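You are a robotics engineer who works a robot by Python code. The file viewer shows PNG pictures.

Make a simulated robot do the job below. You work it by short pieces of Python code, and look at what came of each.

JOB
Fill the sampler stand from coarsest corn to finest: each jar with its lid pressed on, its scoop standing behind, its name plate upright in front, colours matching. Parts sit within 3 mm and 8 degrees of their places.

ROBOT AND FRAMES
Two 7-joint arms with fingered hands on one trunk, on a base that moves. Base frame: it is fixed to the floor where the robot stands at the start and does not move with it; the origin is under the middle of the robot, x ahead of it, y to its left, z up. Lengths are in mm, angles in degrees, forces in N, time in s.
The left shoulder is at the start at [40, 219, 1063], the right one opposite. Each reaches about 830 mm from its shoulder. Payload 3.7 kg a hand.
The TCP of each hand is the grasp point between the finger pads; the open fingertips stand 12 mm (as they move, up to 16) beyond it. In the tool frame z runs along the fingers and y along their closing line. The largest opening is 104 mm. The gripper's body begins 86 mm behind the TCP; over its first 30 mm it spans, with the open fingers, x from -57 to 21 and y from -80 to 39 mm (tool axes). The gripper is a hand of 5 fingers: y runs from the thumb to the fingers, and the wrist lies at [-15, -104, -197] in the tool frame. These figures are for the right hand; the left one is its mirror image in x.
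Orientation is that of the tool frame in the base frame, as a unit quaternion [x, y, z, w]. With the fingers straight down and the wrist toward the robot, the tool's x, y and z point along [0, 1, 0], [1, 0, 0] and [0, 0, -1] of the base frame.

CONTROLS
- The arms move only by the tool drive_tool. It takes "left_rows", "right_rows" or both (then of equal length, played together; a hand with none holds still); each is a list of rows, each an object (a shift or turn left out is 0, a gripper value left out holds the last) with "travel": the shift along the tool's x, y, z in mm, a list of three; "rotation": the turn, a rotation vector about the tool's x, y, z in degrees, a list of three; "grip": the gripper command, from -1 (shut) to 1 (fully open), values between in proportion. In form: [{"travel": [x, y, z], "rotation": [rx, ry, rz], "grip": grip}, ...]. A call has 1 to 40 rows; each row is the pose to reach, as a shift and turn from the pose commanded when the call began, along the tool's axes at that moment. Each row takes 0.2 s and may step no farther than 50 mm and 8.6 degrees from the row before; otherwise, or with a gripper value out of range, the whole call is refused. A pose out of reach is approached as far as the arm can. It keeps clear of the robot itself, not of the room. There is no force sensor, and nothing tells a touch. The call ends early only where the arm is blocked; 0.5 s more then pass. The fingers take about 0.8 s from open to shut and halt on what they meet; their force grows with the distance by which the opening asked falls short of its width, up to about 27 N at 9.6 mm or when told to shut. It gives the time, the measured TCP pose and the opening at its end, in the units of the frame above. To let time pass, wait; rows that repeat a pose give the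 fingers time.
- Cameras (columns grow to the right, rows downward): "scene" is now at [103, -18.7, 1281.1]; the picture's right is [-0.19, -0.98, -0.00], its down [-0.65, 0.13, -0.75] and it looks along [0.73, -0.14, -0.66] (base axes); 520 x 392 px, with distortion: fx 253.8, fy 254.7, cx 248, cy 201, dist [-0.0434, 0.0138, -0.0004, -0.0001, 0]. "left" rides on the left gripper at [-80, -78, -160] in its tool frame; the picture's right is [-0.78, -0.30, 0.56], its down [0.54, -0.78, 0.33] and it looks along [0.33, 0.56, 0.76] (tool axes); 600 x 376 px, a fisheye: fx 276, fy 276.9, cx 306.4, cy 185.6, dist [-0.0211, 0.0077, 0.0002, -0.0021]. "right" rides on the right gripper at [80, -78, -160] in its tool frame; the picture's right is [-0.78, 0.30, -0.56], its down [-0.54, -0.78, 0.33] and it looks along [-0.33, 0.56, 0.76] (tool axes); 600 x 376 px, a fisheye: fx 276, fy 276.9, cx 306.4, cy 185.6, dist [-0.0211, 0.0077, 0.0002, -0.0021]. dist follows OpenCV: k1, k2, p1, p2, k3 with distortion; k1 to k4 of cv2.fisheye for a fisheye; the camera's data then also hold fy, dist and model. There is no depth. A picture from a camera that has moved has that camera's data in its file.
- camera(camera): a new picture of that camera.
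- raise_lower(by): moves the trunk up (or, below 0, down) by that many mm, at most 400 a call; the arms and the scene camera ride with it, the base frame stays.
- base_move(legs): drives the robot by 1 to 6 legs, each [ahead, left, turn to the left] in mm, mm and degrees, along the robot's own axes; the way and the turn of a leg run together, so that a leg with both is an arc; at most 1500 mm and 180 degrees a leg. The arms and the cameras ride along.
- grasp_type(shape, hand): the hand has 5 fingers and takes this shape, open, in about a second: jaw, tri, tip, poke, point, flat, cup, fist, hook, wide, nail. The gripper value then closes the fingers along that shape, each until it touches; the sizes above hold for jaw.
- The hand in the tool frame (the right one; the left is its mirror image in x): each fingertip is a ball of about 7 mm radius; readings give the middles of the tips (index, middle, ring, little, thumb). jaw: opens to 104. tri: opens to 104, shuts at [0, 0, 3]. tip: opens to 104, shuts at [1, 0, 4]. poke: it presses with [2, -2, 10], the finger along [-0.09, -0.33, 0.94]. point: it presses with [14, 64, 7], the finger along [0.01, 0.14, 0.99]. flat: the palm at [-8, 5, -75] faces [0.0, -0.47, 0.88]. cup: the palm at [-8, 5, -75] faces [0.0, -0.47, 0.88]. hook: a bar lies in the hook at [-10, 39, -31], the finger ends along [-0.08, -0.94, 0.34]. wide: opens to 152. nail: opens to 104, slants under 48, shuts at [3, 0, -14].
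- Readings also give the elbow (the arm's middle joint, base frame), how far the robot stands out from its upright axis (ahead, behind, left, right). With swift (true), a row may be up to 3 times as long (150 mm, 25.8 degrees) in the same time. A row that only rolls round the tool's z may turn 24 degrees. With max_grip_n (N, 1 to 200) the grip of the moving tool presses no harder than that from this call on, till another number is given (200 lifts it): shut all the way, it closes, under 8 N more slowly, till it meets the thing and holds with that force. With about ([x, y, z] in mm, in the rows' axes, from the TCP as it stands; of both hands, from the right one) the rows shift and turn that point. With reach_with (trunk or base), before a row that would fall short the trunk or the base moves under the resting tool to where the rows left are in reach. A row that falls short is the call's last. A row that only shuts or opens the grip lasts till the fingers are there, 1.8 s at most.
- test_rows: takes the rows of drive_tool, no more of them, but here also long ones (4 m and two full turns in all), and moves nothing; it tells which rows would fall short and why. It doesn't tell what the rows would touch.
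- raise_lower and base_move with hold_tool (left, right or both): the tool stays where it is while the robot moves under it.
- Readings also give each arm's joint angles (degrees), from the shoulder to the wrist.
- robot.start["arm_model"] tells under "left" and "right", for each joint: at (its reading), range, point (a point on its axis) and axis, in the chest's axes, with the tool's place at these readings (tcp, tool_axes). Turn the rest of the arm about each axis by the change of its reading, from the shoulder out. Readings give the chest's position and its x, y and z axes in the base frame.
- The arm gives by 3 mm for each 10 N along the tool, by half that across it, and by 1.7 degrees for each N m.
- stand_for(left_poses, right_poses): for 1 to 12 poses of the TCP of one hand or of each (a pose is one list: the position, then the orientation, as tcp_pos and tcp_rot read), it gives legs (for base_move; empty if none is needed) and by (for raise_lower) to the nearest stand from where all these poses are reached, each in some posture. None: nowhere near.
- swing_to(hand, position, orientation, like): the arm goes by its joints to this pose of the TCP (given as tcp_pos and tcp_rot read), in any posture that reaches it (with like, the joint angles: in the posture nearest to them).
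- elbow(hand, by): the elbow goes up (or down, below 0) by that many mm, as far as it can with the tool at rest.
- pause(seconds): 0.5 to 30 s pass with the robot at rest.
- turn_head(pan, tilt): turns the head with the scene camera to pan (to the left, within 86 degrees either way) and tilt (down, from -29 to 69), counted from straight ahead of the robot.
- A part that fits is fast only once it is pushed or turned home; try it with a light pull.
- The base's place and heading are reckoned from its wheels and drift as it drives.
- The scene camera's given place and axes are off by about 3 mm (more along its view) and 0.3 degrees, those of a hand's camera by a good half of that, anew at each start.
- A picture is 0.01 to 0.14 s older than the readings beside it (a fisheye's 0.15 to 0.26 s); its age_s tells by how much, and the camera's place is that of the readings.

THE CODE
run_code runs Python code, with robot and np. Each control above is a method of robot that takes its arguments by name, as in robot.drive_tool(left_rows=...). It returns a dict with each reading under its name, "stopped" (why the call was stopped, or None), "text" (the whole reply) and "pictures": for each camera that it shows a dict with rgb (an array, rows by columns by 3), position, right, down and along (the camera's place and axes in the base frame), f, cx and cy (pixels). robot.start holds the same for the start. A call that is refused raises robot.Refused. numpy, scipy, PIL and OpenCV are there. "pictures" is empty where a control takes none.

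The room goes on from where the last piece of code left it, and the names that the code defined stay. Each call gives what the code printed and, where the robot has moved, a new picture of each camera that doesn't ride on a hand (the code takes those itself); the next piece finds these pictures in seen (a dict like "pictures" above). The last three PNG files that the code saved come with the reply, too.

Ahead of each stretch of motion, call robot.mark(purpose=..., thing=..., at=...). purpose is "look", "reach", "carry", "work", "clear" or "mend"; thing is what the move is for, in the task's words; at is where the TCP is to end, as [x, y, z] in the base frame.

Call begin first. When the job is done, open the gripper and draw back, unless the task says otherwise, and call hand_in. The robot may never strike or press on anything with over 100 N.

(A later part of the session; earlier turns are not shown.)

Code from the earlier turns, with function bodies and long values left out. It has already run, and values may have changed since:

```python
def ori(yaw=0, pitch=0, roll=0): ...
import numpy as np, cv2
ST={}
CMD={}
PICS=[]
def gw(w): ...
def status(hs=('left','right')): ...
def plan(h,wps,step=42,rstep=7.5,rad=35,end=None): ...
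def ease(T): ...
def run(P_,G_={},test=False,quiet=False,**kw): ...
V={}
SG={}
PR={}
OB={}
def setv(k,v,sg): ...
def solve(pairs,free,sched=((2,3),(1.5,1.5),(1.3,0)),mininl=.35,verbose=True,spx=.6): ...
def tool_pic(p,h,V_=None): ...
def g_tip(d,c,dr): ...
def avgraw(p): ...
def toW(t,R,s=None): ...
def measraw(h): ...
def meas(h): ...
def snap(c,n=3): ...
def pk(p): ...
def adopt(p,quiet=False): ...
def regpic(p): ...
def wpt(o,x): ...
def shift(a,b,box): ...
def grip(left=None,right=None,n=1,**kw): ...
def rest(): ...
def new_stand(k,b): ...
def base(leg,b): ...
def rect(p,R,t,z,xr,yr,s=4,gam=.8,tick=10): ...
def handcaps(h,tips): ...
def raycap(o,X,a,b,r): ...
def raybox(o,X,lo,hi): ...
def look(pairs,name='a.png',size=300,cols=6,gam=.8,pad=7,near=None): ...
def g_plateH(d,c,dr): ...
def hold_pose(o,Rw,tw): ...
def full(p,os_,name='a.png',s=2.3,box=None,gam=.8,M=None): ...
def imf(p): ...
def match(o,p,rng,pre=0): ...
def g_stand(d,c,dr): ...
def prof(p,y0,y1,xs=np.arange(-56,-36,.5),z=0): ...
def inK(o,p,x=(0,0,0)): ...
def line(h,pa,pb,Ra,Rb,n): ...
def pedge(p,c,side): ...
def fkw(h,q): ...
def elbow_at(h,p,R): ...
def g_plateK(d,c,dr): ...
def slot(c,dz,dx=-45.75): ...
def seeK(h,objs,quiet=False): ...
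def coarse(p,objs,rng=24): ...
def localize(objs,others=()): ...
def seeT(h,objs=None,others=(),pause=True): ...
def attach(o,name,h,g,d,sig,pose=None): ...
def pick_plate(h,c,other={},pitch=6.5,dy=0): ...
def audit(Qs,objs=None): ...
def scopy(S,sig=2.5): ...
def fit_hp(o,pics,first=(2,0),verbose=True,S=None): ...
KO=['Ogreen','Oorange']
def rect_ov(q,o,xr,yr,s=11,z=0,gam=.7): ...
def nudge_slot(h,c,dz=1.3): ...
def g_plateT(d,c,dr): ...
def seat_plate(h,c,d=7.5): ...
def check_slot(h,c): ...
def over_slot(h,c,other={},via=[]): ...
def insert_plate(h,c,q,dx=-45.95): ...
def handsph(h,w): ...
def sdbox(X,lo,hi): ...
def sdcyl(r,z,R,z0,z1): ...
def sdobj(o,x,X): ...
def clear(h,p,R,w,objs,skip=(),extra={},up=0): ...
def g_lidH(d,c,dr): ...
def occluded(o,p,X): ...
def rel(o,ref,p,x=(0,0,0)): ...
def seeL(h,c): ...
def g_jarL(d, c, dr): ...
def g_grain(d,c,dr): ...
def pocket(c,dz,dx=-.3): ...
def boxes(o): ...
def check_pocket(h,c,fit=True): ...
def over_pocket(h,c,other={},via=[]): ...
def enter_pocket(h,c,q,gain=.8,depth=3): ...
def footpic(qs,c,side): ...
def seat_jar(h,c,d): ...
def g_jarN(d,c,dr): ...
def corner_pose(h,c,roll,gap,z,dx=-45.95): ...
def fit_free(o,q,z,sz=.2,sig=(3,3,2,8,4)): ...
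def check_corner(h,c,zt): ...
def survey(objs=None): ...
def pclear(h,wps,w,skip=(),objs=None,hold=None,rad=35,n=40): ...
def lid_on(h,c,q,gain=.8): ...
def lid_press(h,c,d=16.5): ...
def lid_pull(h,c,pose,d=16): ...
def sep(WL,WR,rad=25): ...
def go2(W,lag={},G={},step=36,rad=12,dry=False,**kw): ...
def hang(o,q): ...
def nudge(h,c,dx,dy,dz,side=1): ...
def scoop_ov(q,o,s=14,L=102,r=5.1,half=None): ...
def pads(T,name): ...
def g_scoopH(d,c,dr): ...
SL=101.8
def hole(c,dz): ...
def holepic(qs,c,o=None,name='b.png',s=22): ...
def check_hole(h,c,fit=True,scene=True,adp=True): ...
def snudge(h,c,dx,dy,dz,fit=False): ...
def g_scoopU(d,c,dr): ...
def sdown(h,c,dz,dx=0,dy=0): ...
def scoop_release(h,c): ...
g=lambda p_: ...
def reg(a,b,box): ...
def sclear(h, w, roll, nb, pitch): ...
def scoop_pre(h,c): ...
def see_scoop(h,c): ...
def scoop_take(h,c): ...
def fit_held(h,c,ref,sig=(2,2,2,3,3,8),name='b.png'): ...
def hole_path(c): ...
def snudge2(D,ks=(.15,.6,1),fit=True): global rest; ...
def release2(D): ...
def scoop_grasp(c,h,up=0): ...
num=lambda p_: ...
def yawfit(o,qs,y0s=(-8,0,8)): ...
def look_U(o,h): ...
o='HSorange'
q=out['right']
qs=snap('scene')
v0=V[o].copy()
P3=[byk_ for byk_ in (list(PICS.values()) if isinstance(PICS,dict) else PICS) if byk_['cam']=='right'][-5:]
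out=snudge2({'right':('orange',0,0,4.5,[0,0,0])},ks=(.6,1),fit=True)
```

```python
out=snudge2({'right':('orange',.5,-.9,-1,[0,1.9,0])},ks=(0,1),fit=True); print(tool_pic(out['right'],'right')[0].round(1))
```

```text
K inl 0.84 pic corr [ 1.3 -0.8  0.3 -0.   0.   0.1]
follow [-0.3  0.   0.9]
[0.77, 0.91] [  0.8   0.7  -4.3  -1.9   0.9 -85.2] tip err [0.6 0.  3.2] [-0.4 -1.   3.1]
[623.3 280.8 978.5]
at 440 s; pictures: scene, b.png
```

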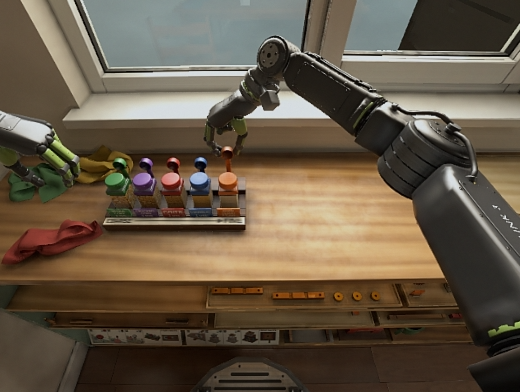

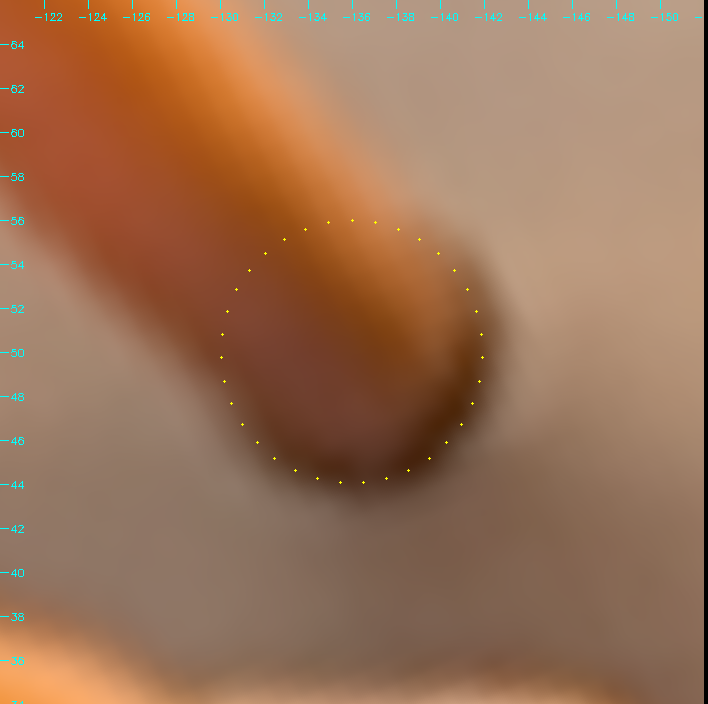

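```python
robot.mark(purpose='carry',thing='orange scoop',at=(CMD['right'][0]+[0,0,-34]).tolist())
out=snudge2({'right':('orange',0,0,-6.5,[0,0,0])},ks=(.25,.65,1),fit=True); print(tool_pic(out['right'],'right')[0].round(1))
```

```text
K inl 0.90 pic corr [ 0.5 -0.1  0.6 -0.1 -0.1  0. ]
follow [0.6 0.3 1.1]
[0.79, 0.92] [  0.9   0.8  -4.3  -1.8   0.8 -85.1] tip err [ 1.2  0.4 -3.1] [-0.4 -0.9  3.2]
[624.2 281.  972.2]
at 441 s; pictures: scene, b.png
```

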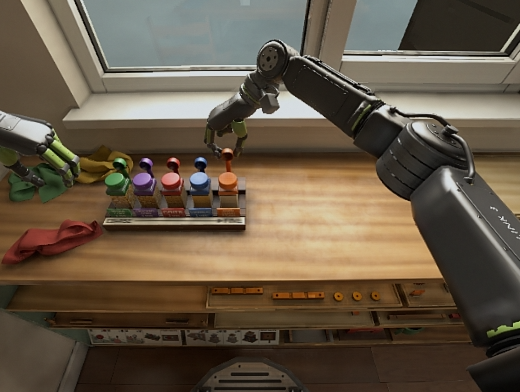

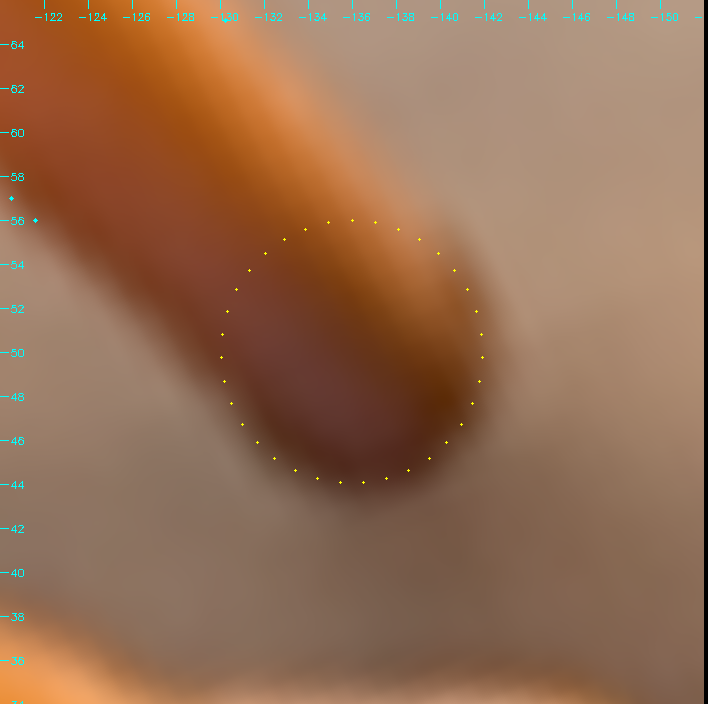

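```python
out=snudge2({'right':('orange',0,0,-28,[0,.3,-2.5])},ks=(.15,.45,.75,.93,1)); print(tool_pic(out['right'],'right')[0].round(1),np.array(ST['right_fingertips'])[[0,1,4]].tolist())
look([(o,out['right'])],'a.png',size=500,cols=1,pad=12)
```

```text
K inl 0.87 pic corr [ 1.1 -0.4 -0.7 -0.  -0.   0.1]
follow [0.4 0.1 1.9]
[0.81, 0.94] [  0.8   0.7  -4.2  -1.7   1.  -85.3] tip err [ -0.2  -0.3 -30.3] [-0.6 -0.2  1. ]
[624.  280.8 945. ] [[9.4, 19.1, 2.9], [-9.4, 17.2, 3.7], [0.1, -19.2, 2.9]]
at 443 s; pictures: scene, b.png, a.png
```

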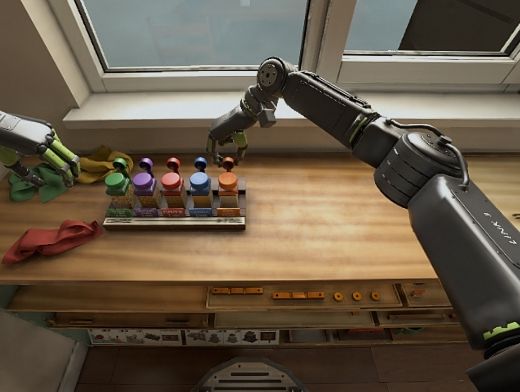

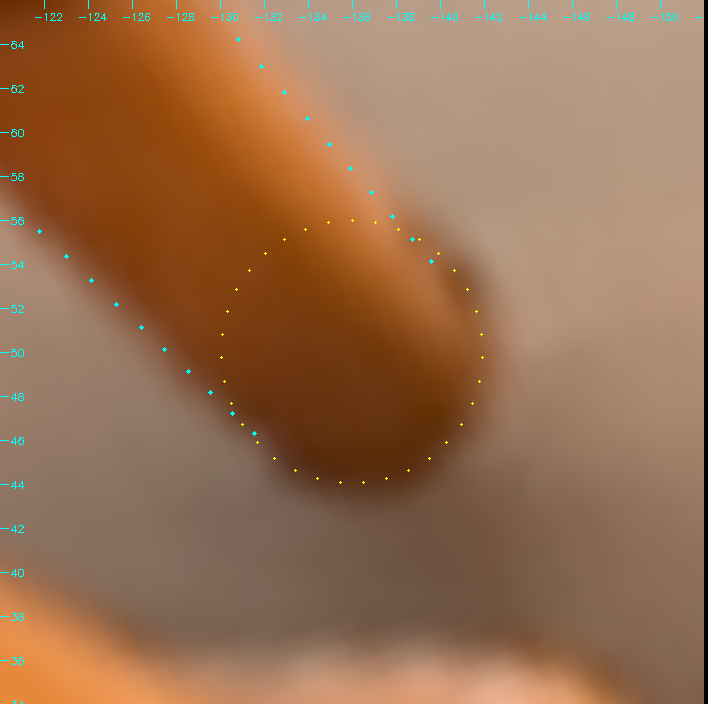

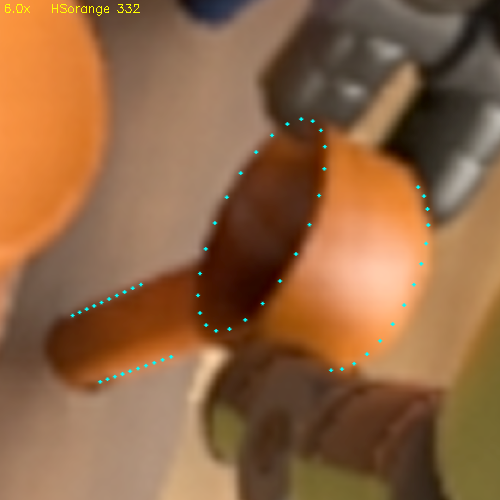

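```python
p,R=CMD['right']; robot.mark(purpose='clear',thing='orange scoop',at=(p+[0,0,60]).tolist())
run({'right':[(p,R)]*3},{'right':[-1,gw(28),gw(40)]},max_grip_n=2); rest()
Rk,t_=hole('orange',-31); OB['Uorange']=(g_scoopU,'d_scoopH'); setv('Uorange',np.r_[t_,0,0,V['K'][5]],[2,2,1,2,2,8]); KO.append('Uorange')
Q=look_U('Uorange','right')
```

```text
right tcp [624.4 280.7 943.9] ypr [83.9  0.4  1.3] err [ 0.8 -0.1  0.8] [-0.1 -0.2  0.5] w 39.7 q [82, 7, -74, 51, 102, -70, -47] t 444.6
[(np.float64(1.2), 0.83), (np.float64(1.2), 0.83), (np.float64(3.1), 0.72)] [(np.float64(-1.5), 0.97), (np.float64(-1.4), 0.97), (np.float64(-0.7), 0.97)]
Uorange [-0.7  0.4 89.8] [-0.1 -0.4  1.2] [624.1 280.7 944.5] [[9.2, 27.8, 4.1], [-8.3, 26.6, 4.2], [0.5, -27.6, 2.8]]
at 445 s; pictures: scene, a.png
```

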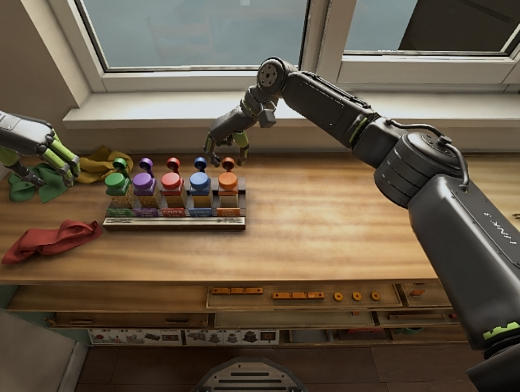

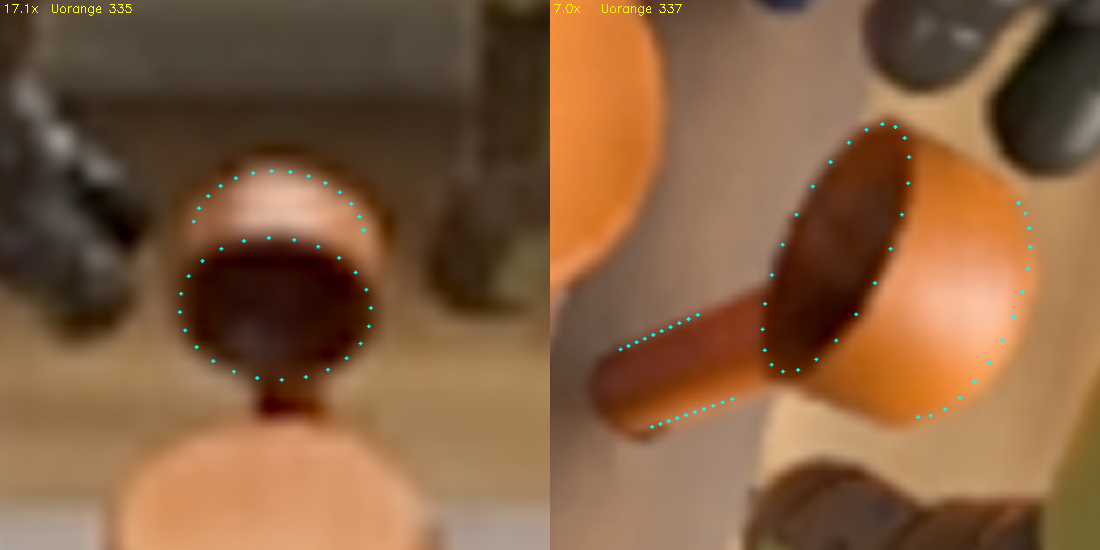

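```python
p,R=CMD['right']; robot.mark(purpose='clear',thing='sampler stand',at=[470,130,1025])
WR=[(p+[0,0,62],R),(np.array([470,130,1025.]),ori(35))]; WL=[(CMD['left'][0]+[-.5,0,0],CMD['left'][1])]
F=plan('right',WR,step=38,rad=20); rows=[F[0](u) for u in ease(F[1])]; n=len(rows)
run({'right':rows,'left':[CMD['left']]*n},{'right':[1 if i>=4 else None for i in range(n)],'left':[1 if i>=4 else None for i in range(n)]},max_grip_n=25)
rest()
for o in KO:
    PR[o]=V[o].copy()
    if o[0]=='U': SG[o][:]=[2,2,2,2,2,5]
Q=survey(); full(Q[0],[],'a.png',box=(90,145,265,240),s=7); full(Q[1],[],'b.png',s=2.2); full(Q[2],[],'c.png',s=2.2);
```

```text
right tcp [ 470.5  129.4 1026.2] ypr [35.3  0.3 -0.3] err [ 0.5 -0.6  1.2] [-0.1 -0.4  0.3] w 98.8 q [92, 51, -78, 125, 76, -70, 38] t 447.6
left tcp [ 489.7  600.9 1031.9] ypr [-85.4   0.2   0.4] err [-0.3  0.9 -3.1] [-0.2 -0.5 -0.4] w 103.1 q [94, 75, -82, 89, 125, -87, -66] t 447.6
Ogreen [-44.1  -0.6  28. ] [ 0.3 -0.8  0. ]
Oorange [-44.4  -0.3  29.2] [ 0.3 -0.6 -0.9]
Opurple [-44.1  -0.8  28.8] [0.2 3.5 1.3]
Oblue [-44.1  -0.1  29. ] [-0.3  6.5  1.9]
Ngreen [ 0.7 -0.8 81.1] [-0.1 -1.4 -1. ]
Ored [-44.4  -0.8  29.8] [-0.1  7.7 -0. ]
Npurple [-0.7 -1.3 82.2] [-0.3 -1.5  2.1]
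Nred [-1.1 -1.9 82.6] [-0.7 -2.   0. ]
Nblue [ 0.2 -1.  82.4] [ 0.4 -1.4 -1.3]
Upurple [49.9  0.2 89.7] [-0.3  0.5 -5. ]
Norange [-0.2 -0.9 81.7] [ 0.4 -1.   0.9]
Ugreen [49.9 -1.3 90.4] [ 1.4 -1.2 -1. ]
Ublue [50.2 -0.1 90.2] [ 1.2 -0.2 -0.4]
Ured [49.7 -0.2 89.7] [ 0.4  0.3 -2.4]
Uorange [49.2  0.5 90.2] [ 0.9 -0.9  3.3]
at 448 s; pictures: scene, a.png, b.png, c.png
```

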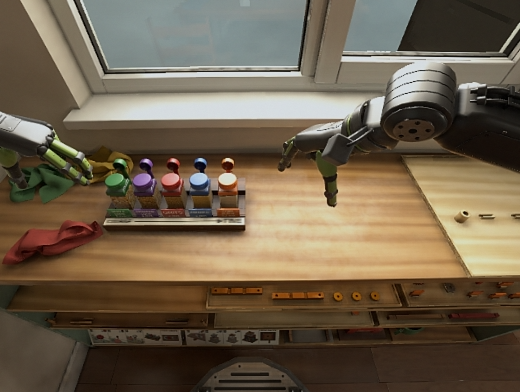

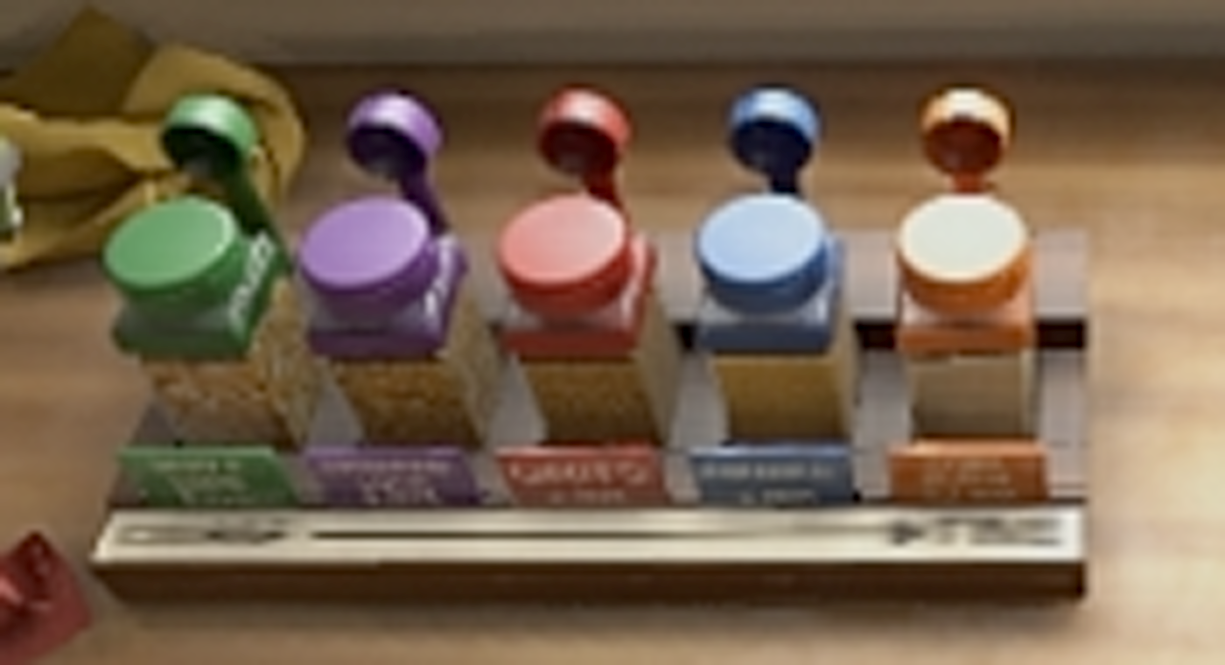

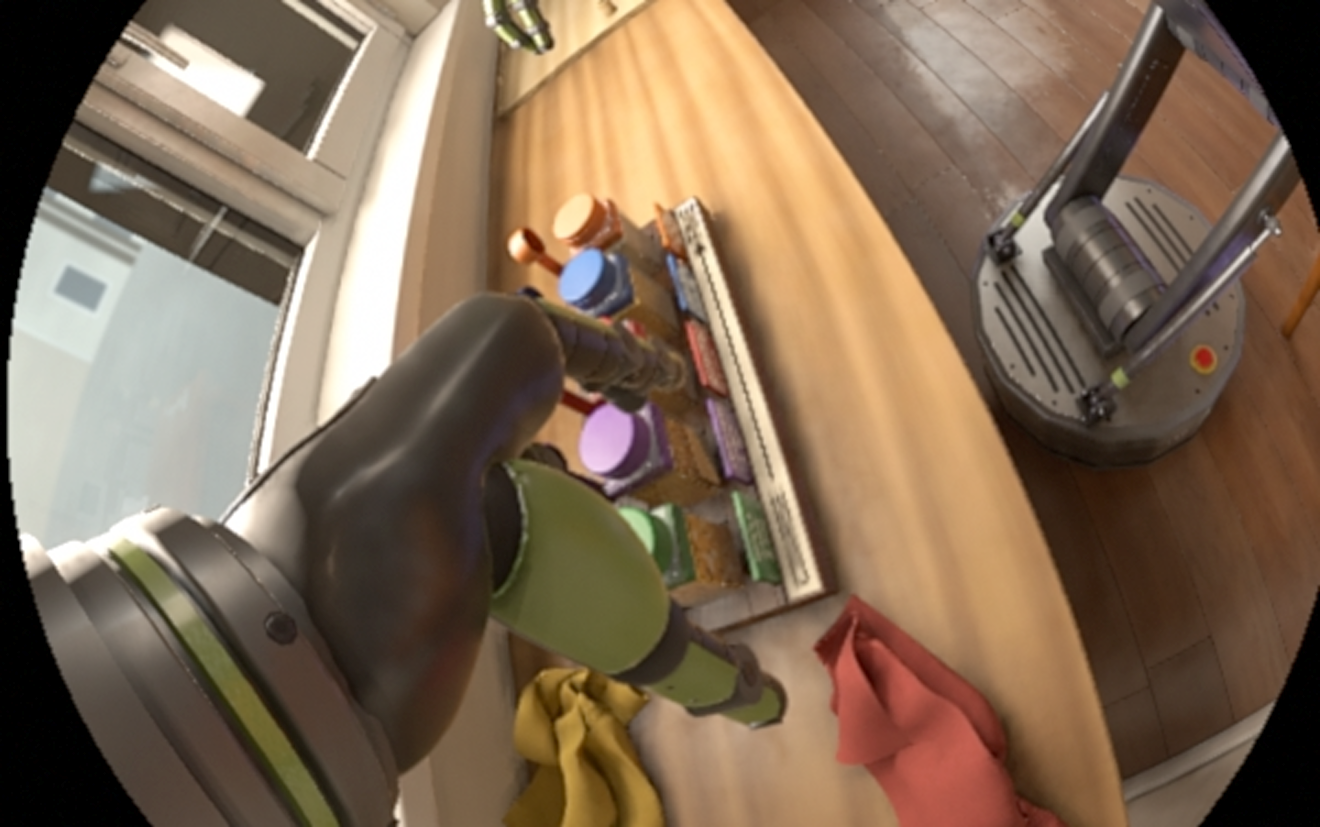

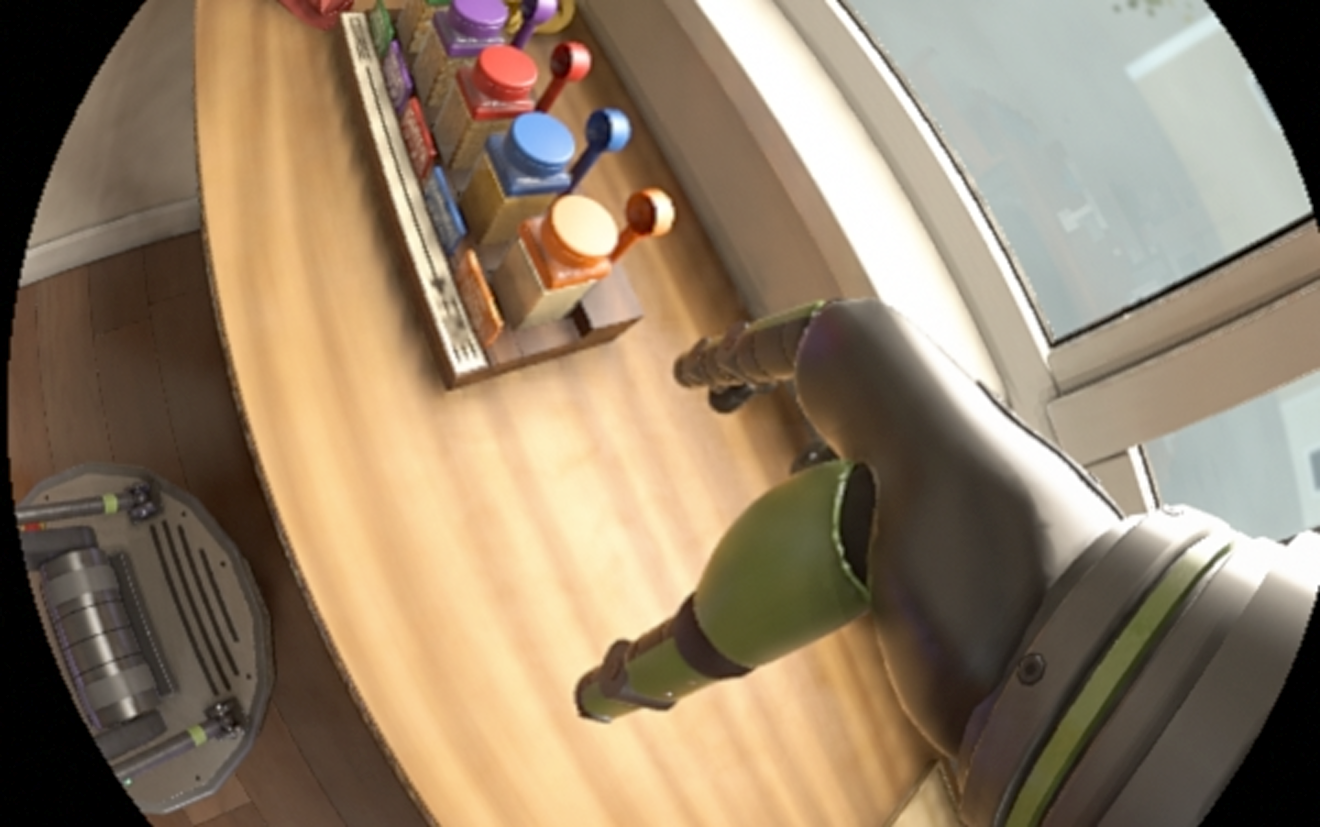

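Request:
hand_in()

```text
Handed in.
```

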